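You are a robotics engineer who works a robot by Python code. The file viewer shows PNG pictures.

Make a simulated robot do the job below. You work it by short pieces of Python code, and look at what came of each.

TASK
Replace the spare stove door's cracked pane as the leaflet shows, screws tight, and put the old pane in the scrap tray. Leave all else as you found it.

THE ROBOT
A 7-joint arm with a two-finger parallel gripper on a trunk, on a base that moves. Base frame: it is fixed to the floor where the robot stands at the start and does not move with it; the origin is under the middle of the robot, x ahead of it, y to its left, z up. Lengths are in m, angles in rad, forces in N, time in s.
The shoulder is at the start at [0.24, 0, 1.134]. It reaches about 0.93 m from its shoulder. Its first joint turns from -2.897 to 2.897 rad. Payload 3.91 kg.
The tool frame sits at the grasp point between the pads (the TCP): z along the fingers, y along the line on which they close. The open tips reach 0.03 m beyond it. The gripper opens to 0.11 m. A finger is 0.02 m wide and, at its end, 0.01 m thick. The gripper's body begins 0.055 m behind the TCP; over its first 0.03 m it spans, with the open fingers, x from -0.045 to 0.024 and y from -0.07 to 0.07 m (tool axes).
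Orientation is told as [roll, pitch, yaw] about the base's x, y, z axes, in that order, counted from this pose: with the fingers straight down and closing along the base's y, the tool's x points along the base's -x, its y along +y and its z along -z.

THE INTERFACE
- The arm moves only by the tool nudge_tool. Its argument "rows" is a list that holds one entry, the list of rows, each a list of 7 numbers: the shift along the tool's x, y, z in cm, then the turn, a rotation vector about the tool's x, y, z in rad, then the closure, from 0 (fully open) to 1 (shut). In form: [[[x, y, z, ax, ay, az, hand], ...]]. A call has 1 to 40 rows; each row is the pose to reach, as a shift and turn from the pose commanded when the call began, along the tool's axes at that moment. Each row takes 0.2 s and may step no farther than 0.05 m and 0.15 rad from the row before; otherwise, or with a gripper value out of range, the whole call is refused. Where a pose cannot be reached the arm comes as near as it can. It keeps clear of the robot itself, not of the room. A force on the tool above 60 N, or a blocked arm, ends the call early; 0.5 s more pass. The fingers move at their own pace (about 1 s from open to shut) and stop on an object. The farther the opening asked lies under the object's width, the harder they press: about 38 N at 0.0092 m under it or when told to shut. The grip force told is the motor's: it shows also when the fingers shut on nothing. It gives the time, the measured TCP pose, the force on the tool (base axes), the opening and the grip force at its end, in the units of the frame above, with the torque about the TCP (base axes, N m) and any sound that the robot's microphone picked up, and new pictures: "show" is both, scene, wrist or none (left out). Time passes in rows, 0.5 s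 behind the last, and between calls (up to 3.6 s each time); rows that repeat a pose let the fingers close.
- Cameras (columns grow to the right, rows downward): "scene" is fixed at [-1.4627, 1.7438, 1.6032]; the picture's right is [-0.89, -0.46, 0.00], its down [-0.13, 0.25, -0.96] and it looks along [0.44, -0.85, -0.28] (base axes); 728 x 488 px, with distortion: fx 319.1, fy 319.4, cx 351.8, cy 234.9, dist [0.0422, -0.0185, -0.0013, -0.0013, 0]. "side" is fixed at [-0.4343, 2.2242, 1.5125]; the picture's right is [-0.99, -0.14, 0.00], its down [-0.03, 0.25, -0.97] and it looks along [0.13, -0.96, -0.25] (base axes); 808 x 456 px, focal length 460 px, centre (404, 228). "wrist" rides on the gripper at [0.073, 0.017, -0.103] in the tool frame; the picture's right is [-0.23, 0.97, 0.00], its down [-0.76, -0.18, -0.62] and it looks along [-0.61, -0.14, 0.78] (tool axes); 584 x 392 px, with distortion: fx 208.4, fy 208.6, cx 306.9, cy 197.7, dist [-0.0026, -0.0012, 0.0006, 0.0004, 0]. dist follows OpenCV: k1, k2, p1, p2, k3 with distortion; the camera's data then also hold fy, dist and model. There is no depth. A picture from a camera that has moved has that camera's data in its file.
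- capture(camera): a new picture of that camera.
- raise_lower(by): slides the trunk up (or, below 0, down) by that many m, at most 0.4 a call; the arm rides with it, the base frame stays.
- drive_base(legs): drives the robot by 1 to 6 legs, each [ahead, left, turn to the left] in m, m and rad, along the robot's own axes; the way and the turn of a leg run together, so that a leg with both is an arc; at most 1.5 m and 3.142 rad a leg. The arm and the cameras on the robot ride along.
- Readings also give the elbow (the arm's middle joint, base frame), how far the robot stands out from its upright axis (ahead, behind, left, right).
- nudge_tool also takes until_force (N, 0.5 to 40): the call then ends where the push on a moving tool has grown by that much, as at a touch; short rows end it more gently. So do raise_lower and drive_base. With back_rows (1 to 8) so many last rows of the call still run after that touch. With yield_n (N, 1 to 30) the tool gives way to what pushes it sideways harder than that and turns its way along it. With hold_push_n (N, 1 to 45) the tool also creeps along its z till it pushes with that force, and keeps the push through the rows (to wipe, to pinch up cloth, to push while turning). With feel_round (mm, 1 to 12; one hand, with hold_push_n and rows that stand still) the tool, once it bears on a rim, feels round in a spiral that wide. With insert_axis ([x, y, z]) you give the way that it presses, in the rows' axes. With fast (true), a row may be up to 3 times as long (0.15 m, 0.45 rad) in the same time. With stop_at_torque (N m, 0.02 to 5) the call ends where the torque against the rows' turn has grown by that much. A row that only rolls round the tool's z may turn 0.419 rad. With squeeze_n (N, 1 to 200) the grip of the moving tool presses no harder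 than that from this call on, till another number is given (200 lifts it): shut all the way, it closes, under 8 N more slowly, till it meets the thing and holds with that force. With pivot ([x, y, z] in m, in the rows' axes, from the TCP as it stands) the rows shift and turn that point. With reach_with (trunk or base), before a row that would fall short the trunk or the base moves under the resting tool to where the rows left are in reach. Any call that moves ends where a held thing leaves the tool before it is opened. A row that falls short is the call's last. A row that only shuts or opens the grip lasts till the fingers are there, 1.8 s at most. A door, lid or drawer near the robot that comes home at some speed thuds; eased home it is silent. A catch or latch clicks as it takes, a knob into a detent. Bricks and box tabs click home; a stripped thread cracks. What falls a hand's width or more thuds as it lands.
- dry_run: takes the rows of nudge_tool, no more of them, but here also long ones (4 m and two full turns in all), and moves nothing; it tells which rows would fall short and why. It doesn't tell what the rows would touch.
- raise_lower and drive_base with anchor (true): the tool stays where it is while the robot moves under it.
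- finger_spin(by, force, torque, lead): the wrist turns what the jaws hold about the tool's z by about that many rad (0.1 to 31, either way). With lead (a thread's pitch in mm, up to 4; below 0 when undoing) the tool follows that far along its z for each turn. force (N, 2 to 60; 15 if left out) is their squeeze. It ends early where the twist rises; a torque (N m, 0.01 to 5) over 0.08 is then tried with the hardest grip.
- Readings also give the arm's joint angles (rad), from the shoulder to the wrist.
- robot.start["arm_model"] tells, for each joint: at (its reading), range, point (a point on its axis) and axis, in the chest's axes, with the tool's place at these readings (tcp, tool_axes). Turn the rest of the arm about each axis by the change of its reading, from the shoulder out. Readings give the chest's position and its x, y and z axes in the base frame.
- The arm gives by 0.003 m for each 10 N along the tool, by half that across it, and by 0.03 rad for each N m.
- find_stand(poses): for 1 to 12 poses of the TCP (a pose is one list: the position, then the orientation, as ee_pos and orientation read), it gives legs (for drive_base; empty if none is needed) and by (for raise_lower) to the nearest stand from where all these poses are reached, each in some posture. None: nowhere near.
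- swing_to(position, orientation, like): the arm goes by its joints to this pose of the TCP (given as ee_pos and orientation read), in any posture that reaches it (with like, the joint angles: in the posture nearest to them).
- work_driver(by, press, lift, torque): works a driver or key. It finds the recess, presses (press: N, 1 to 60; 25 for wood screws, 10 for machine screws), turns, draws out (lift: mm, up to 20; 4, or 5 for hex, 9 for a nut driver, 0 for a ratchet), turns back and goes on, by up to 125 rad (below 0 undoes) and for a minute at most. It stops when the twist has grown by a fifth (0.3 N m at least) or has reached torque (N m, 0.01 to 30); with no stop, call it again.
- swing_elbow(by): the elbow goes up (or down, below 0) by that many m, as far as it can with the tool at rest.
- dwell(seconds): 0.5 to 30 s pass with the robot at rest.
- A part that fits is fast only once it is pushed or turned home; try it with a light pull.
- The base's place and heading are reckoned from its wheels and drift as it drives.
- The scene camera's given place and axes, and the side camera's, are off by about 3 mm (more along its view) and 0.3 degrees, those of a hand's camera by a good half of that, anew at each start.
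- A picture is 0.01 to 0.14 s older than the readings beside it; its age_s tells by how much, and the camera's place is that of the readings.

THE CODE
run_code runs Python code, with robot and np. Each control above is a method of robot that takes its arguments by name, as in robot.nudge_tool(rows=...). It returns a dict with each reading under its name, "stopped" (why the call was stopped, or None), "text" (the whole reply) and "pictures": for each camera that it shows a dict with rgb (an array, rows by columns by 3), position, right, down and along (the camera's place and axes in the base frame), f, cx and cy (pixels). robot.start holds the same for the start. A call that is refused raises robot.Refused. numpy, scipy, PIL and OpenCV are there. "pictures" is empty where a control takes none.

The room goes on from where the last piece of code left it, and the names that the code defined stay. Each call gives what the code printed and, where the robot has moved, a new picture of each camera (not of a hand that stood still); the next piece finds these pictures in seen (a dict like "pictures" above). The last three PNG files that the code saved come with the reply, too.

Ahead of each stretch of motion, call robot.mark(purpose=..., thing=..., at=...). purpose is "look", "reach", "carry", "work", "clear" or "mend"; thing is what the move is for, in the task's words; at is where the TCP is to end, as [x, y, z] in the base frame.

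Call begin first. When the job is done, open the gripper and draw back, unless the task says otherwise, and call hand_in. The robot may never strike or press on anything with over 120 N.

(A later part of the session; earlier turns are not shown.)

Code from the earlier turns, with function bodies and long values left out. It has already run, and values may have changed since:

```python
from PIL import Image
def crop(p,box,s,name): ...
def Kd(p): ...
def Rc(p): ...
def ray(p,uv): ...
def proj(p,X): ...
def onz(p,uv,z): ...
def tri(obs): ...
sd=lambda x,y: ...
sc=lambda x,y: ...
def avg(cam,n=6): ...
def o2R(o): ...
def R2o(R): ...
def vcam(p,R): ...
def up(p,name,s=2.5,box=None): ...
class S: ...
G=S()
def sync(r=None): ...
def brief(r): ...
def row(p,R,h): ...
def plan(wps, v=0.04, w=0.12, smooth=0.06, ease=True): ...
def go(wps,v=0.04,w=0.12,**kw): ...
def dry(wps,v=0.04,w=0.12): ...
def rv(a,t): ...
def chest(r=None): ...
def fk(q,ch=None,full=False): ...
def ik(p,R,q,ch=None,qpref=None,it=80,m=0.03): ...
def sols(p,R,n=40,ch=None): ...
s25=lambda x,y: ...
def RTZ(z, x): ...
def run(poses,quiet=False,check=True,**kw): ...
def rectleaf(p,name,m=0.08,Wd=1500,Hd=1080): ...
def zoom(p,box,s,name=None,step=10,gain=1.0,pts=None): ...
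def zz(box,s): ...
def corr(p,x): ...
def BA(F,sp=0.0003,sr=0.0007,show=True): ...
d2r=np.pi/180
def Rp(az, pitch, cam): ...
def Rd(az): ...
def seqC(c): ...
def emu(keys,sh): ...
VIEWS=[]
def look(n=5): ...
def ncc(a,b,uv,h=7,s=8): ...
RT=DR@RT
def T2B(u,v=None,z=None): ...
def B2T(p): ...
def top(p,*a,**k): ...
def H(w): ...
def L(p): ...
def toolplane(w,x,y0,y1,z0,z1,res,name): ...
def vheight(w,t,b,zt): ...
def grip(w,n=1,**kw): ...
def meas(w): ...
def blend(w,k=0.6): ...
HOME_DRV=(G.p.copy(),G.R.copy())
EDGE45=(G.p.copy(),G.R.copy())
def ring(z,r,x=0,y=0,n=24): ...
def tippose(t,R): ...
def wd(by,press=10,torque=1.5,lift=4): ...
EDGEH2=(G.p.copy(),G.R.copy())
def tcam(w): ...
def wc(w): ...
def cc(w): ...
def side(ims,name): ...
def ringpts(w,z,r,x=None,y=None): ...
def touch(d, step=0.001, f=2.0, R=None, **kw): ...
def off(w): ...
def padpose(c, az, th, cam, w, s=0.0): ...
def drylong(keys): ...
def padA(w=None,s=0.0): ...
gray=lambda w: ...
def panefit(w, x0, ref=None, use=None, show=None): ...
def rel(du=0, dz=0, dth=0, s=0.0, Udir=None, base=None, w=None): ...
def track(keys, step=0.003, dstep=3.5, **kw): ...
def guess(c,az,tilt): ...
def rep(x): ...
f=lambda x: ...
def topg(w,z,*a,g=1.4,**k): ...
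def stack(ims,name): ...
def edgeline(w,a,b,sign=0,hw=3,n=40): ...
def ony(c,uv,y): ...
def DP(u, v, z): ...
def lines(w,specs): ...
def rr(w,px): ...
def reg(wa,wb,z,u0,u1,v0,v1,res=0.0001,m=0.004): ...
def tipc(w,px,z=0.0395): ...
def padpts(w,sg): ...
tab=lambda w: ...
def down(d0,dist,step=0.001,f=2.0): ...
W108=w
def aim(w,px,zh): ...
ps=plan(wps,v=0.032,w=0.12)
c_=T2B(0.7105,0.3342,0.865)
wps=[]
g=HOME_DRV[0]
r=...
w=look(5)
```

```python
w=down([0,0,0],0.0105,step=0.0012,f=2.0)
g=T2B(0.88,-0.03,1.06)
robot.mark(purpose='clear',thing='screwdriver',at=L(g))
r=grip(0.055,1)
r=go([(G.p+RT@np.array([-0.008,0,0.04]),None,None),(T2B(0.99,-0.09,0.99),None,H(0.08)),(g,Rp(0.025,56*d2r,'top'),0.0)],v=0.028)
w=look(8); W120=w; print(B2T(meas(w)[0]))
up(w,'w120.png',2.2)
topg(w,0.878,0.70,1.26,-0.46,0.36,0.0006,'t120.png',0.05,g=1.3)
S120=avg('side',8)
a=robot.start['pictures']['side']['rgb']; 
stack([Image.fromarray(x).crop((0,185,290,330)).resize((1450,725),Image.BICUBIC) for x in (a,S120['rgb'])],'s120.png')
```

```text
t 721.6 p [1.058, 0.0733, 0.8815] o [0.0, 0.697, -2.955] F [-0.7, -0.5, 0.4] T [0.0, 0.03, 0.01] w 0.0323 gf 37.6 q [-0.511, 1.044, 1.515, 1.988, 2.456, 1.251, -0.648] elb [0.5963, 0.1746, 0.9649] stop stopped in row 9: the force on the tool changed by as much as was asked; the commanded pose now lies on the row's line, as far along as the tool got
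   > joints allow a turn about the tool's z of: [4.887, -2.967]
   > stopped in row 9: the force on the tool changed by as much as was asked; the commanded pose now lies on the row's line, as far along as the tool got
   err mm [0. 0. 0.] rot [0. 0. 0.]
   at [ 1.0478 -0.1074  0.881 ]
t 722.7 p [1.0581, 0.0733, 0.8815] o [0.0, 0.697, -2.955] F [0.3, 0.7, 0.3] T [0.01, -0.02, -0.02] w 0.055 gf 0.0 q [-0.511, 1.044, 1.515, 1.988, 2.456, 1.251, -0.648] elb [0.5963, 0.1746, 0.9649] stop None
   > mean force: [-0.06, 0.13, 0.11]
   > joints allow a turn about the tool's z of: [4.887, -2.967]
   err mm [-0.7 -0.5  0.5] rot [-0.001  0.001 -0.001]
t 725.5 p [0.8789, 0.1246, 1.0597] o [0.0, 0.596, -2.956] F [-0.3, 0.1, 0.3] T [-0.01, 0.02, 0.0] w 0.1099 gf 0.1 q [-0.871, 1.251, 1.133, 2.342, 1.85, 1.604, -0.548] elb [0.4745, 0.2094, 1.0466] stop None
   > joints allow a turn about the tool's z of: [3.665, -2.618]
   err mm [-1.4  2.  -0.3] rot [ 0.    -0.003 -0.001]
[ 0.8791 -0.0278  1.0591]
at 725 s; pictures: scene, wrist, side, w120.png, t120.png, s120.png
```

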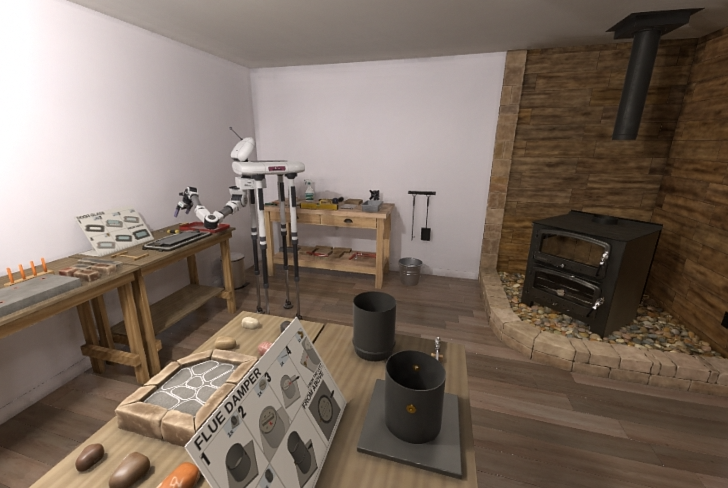

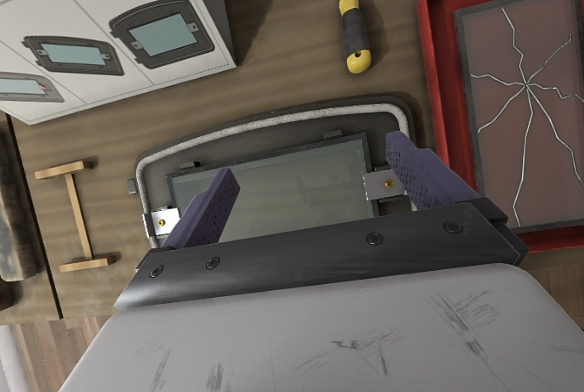

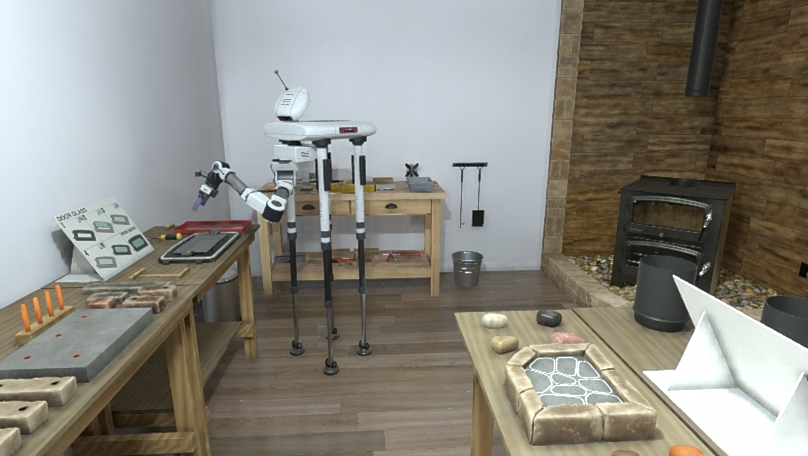

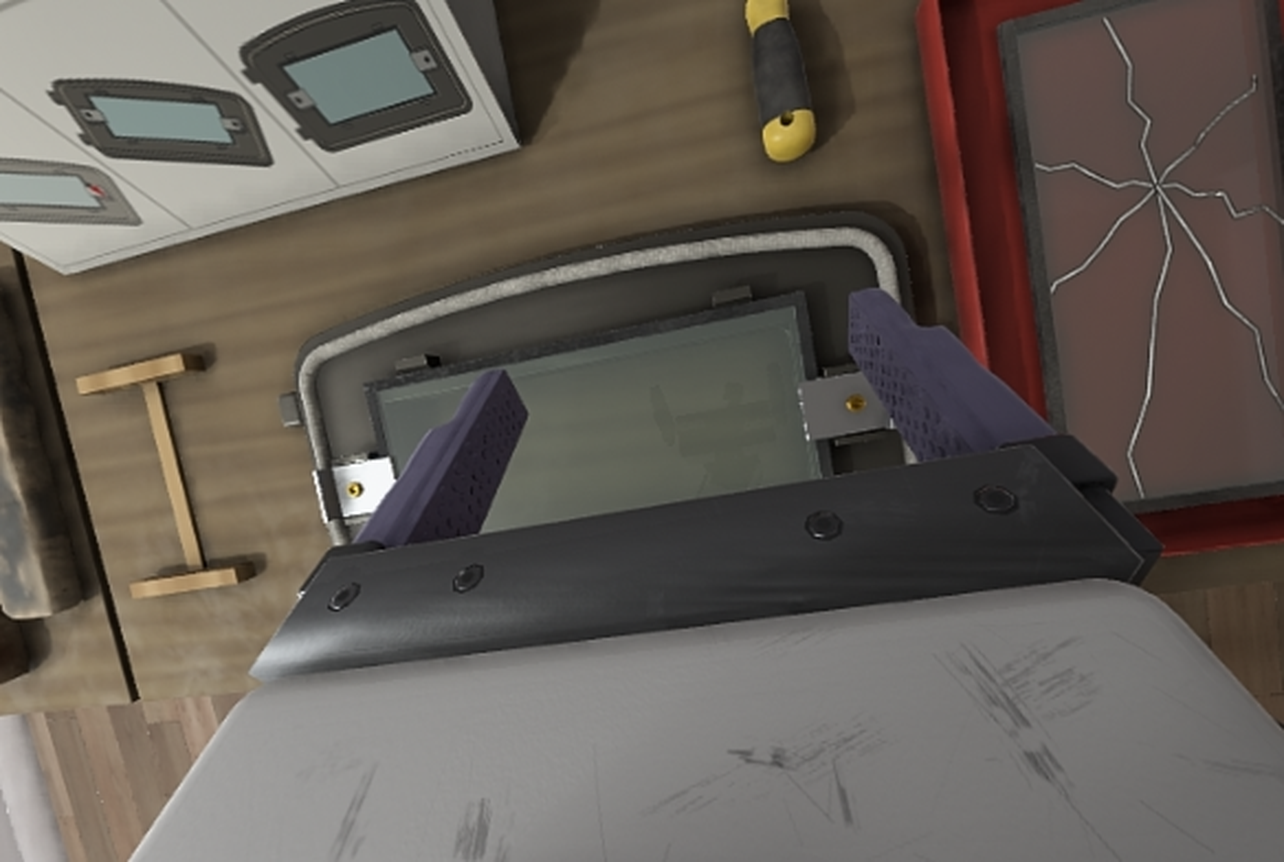

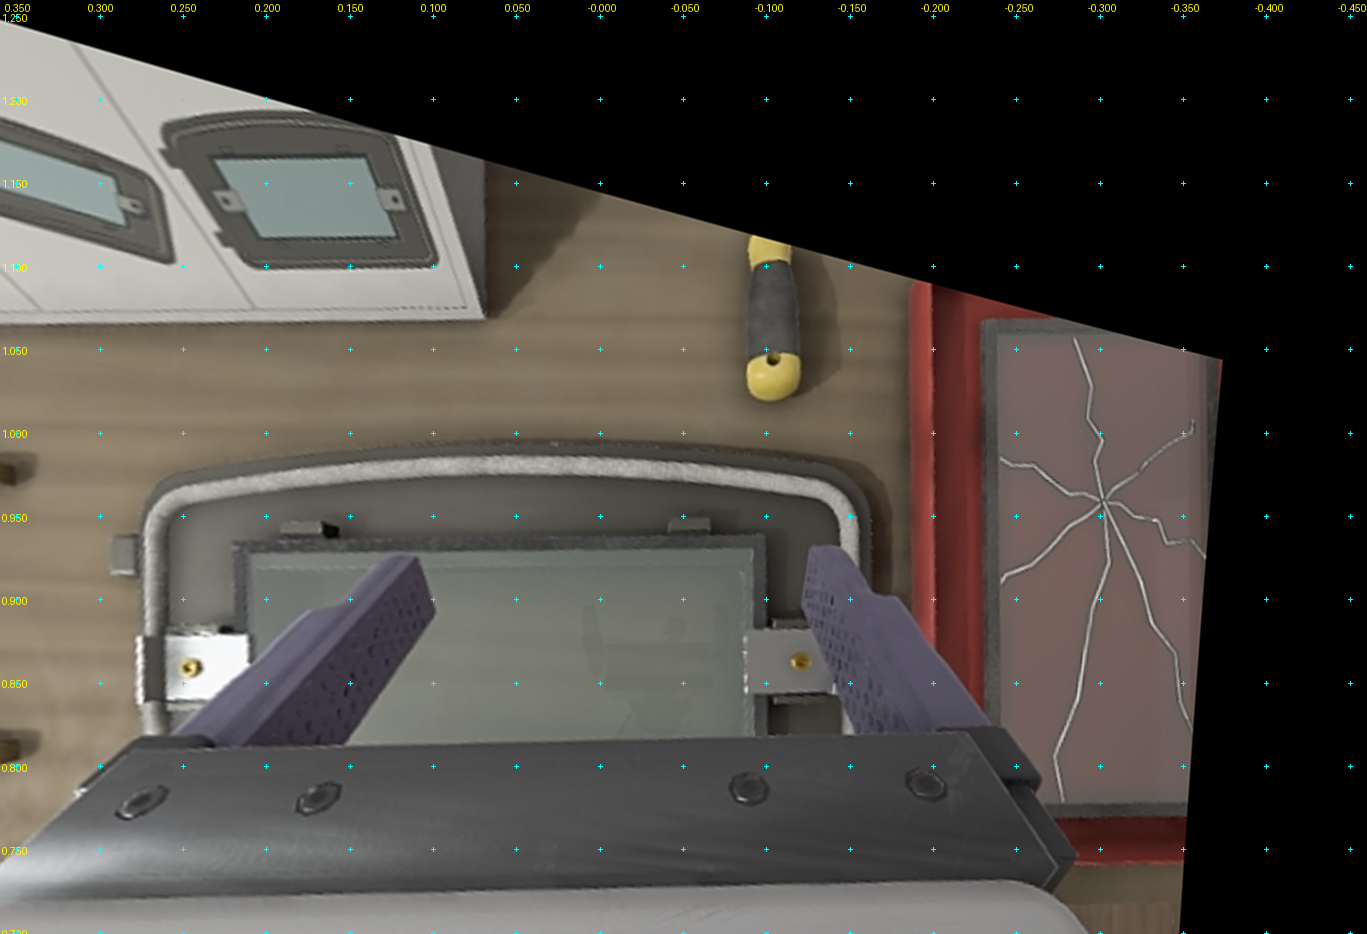

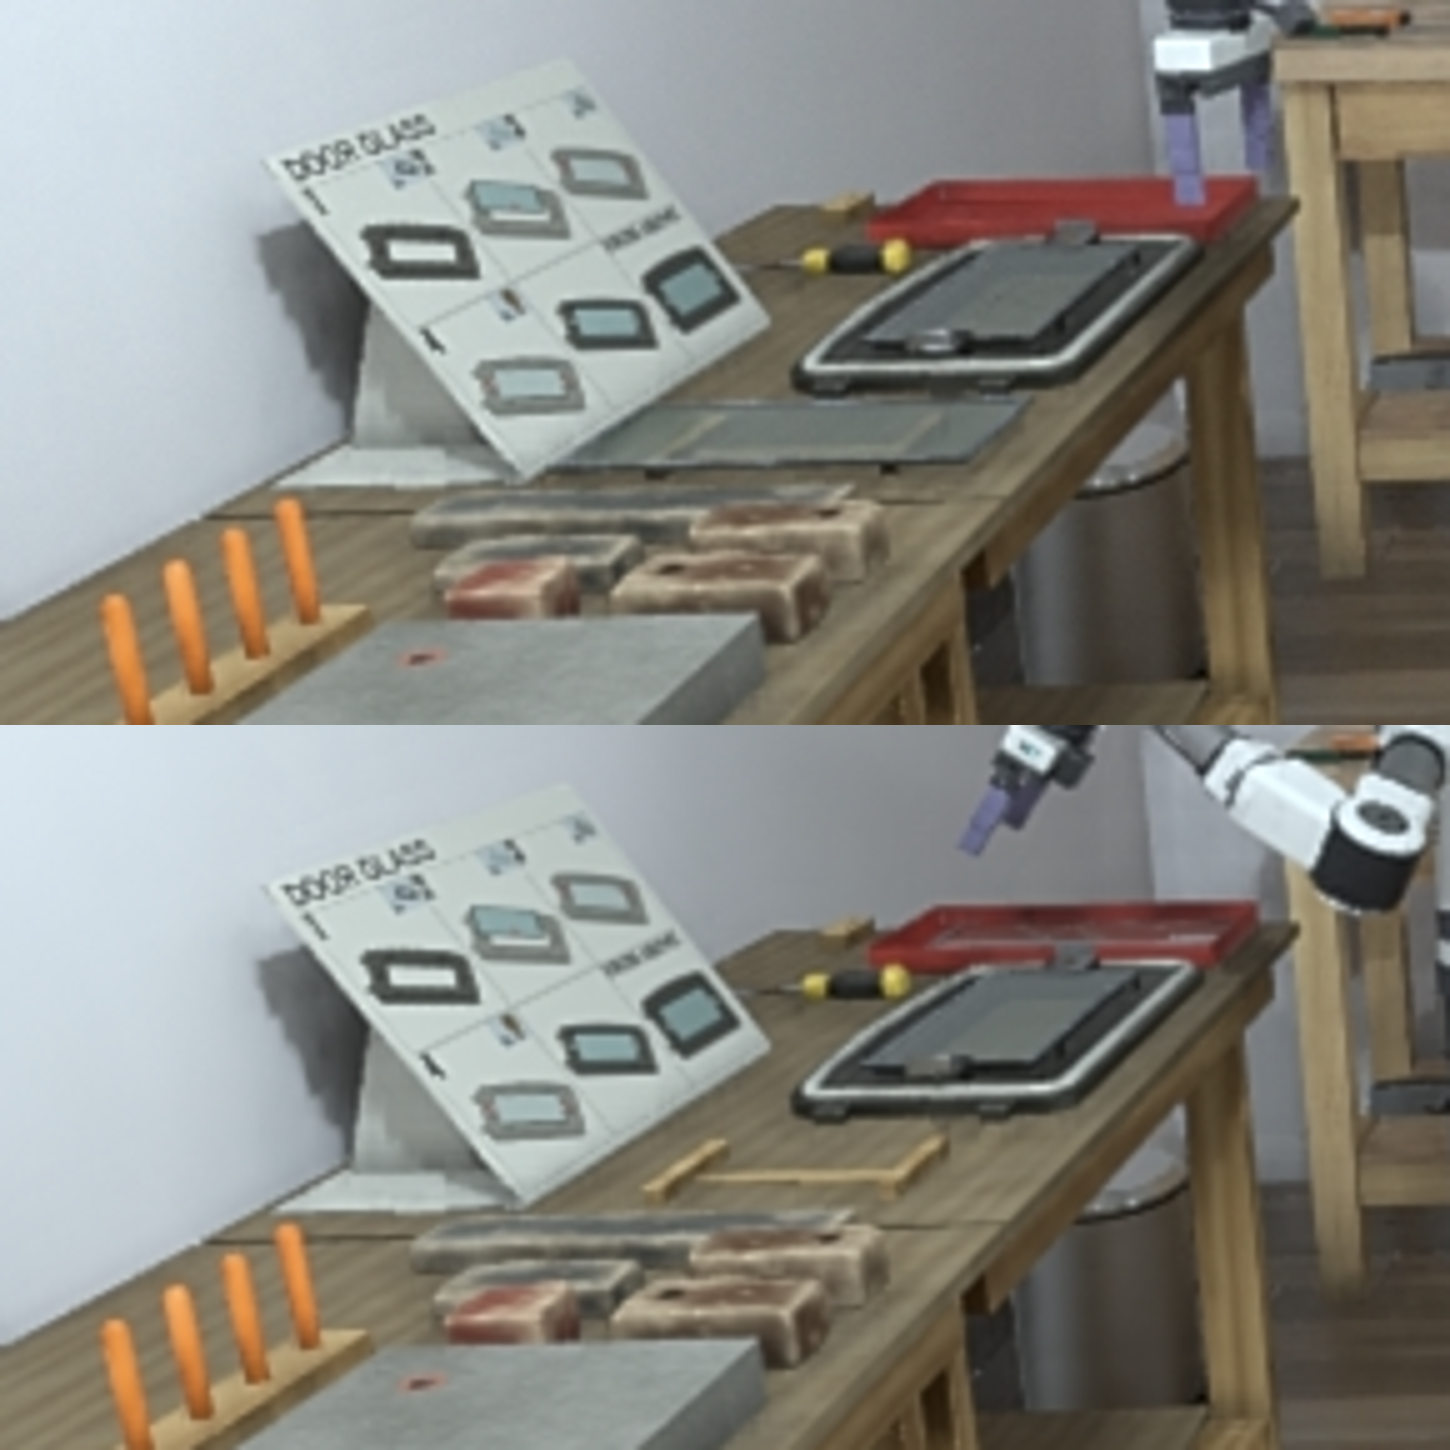

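Request:
hand_in()

```text
Handed in.
```

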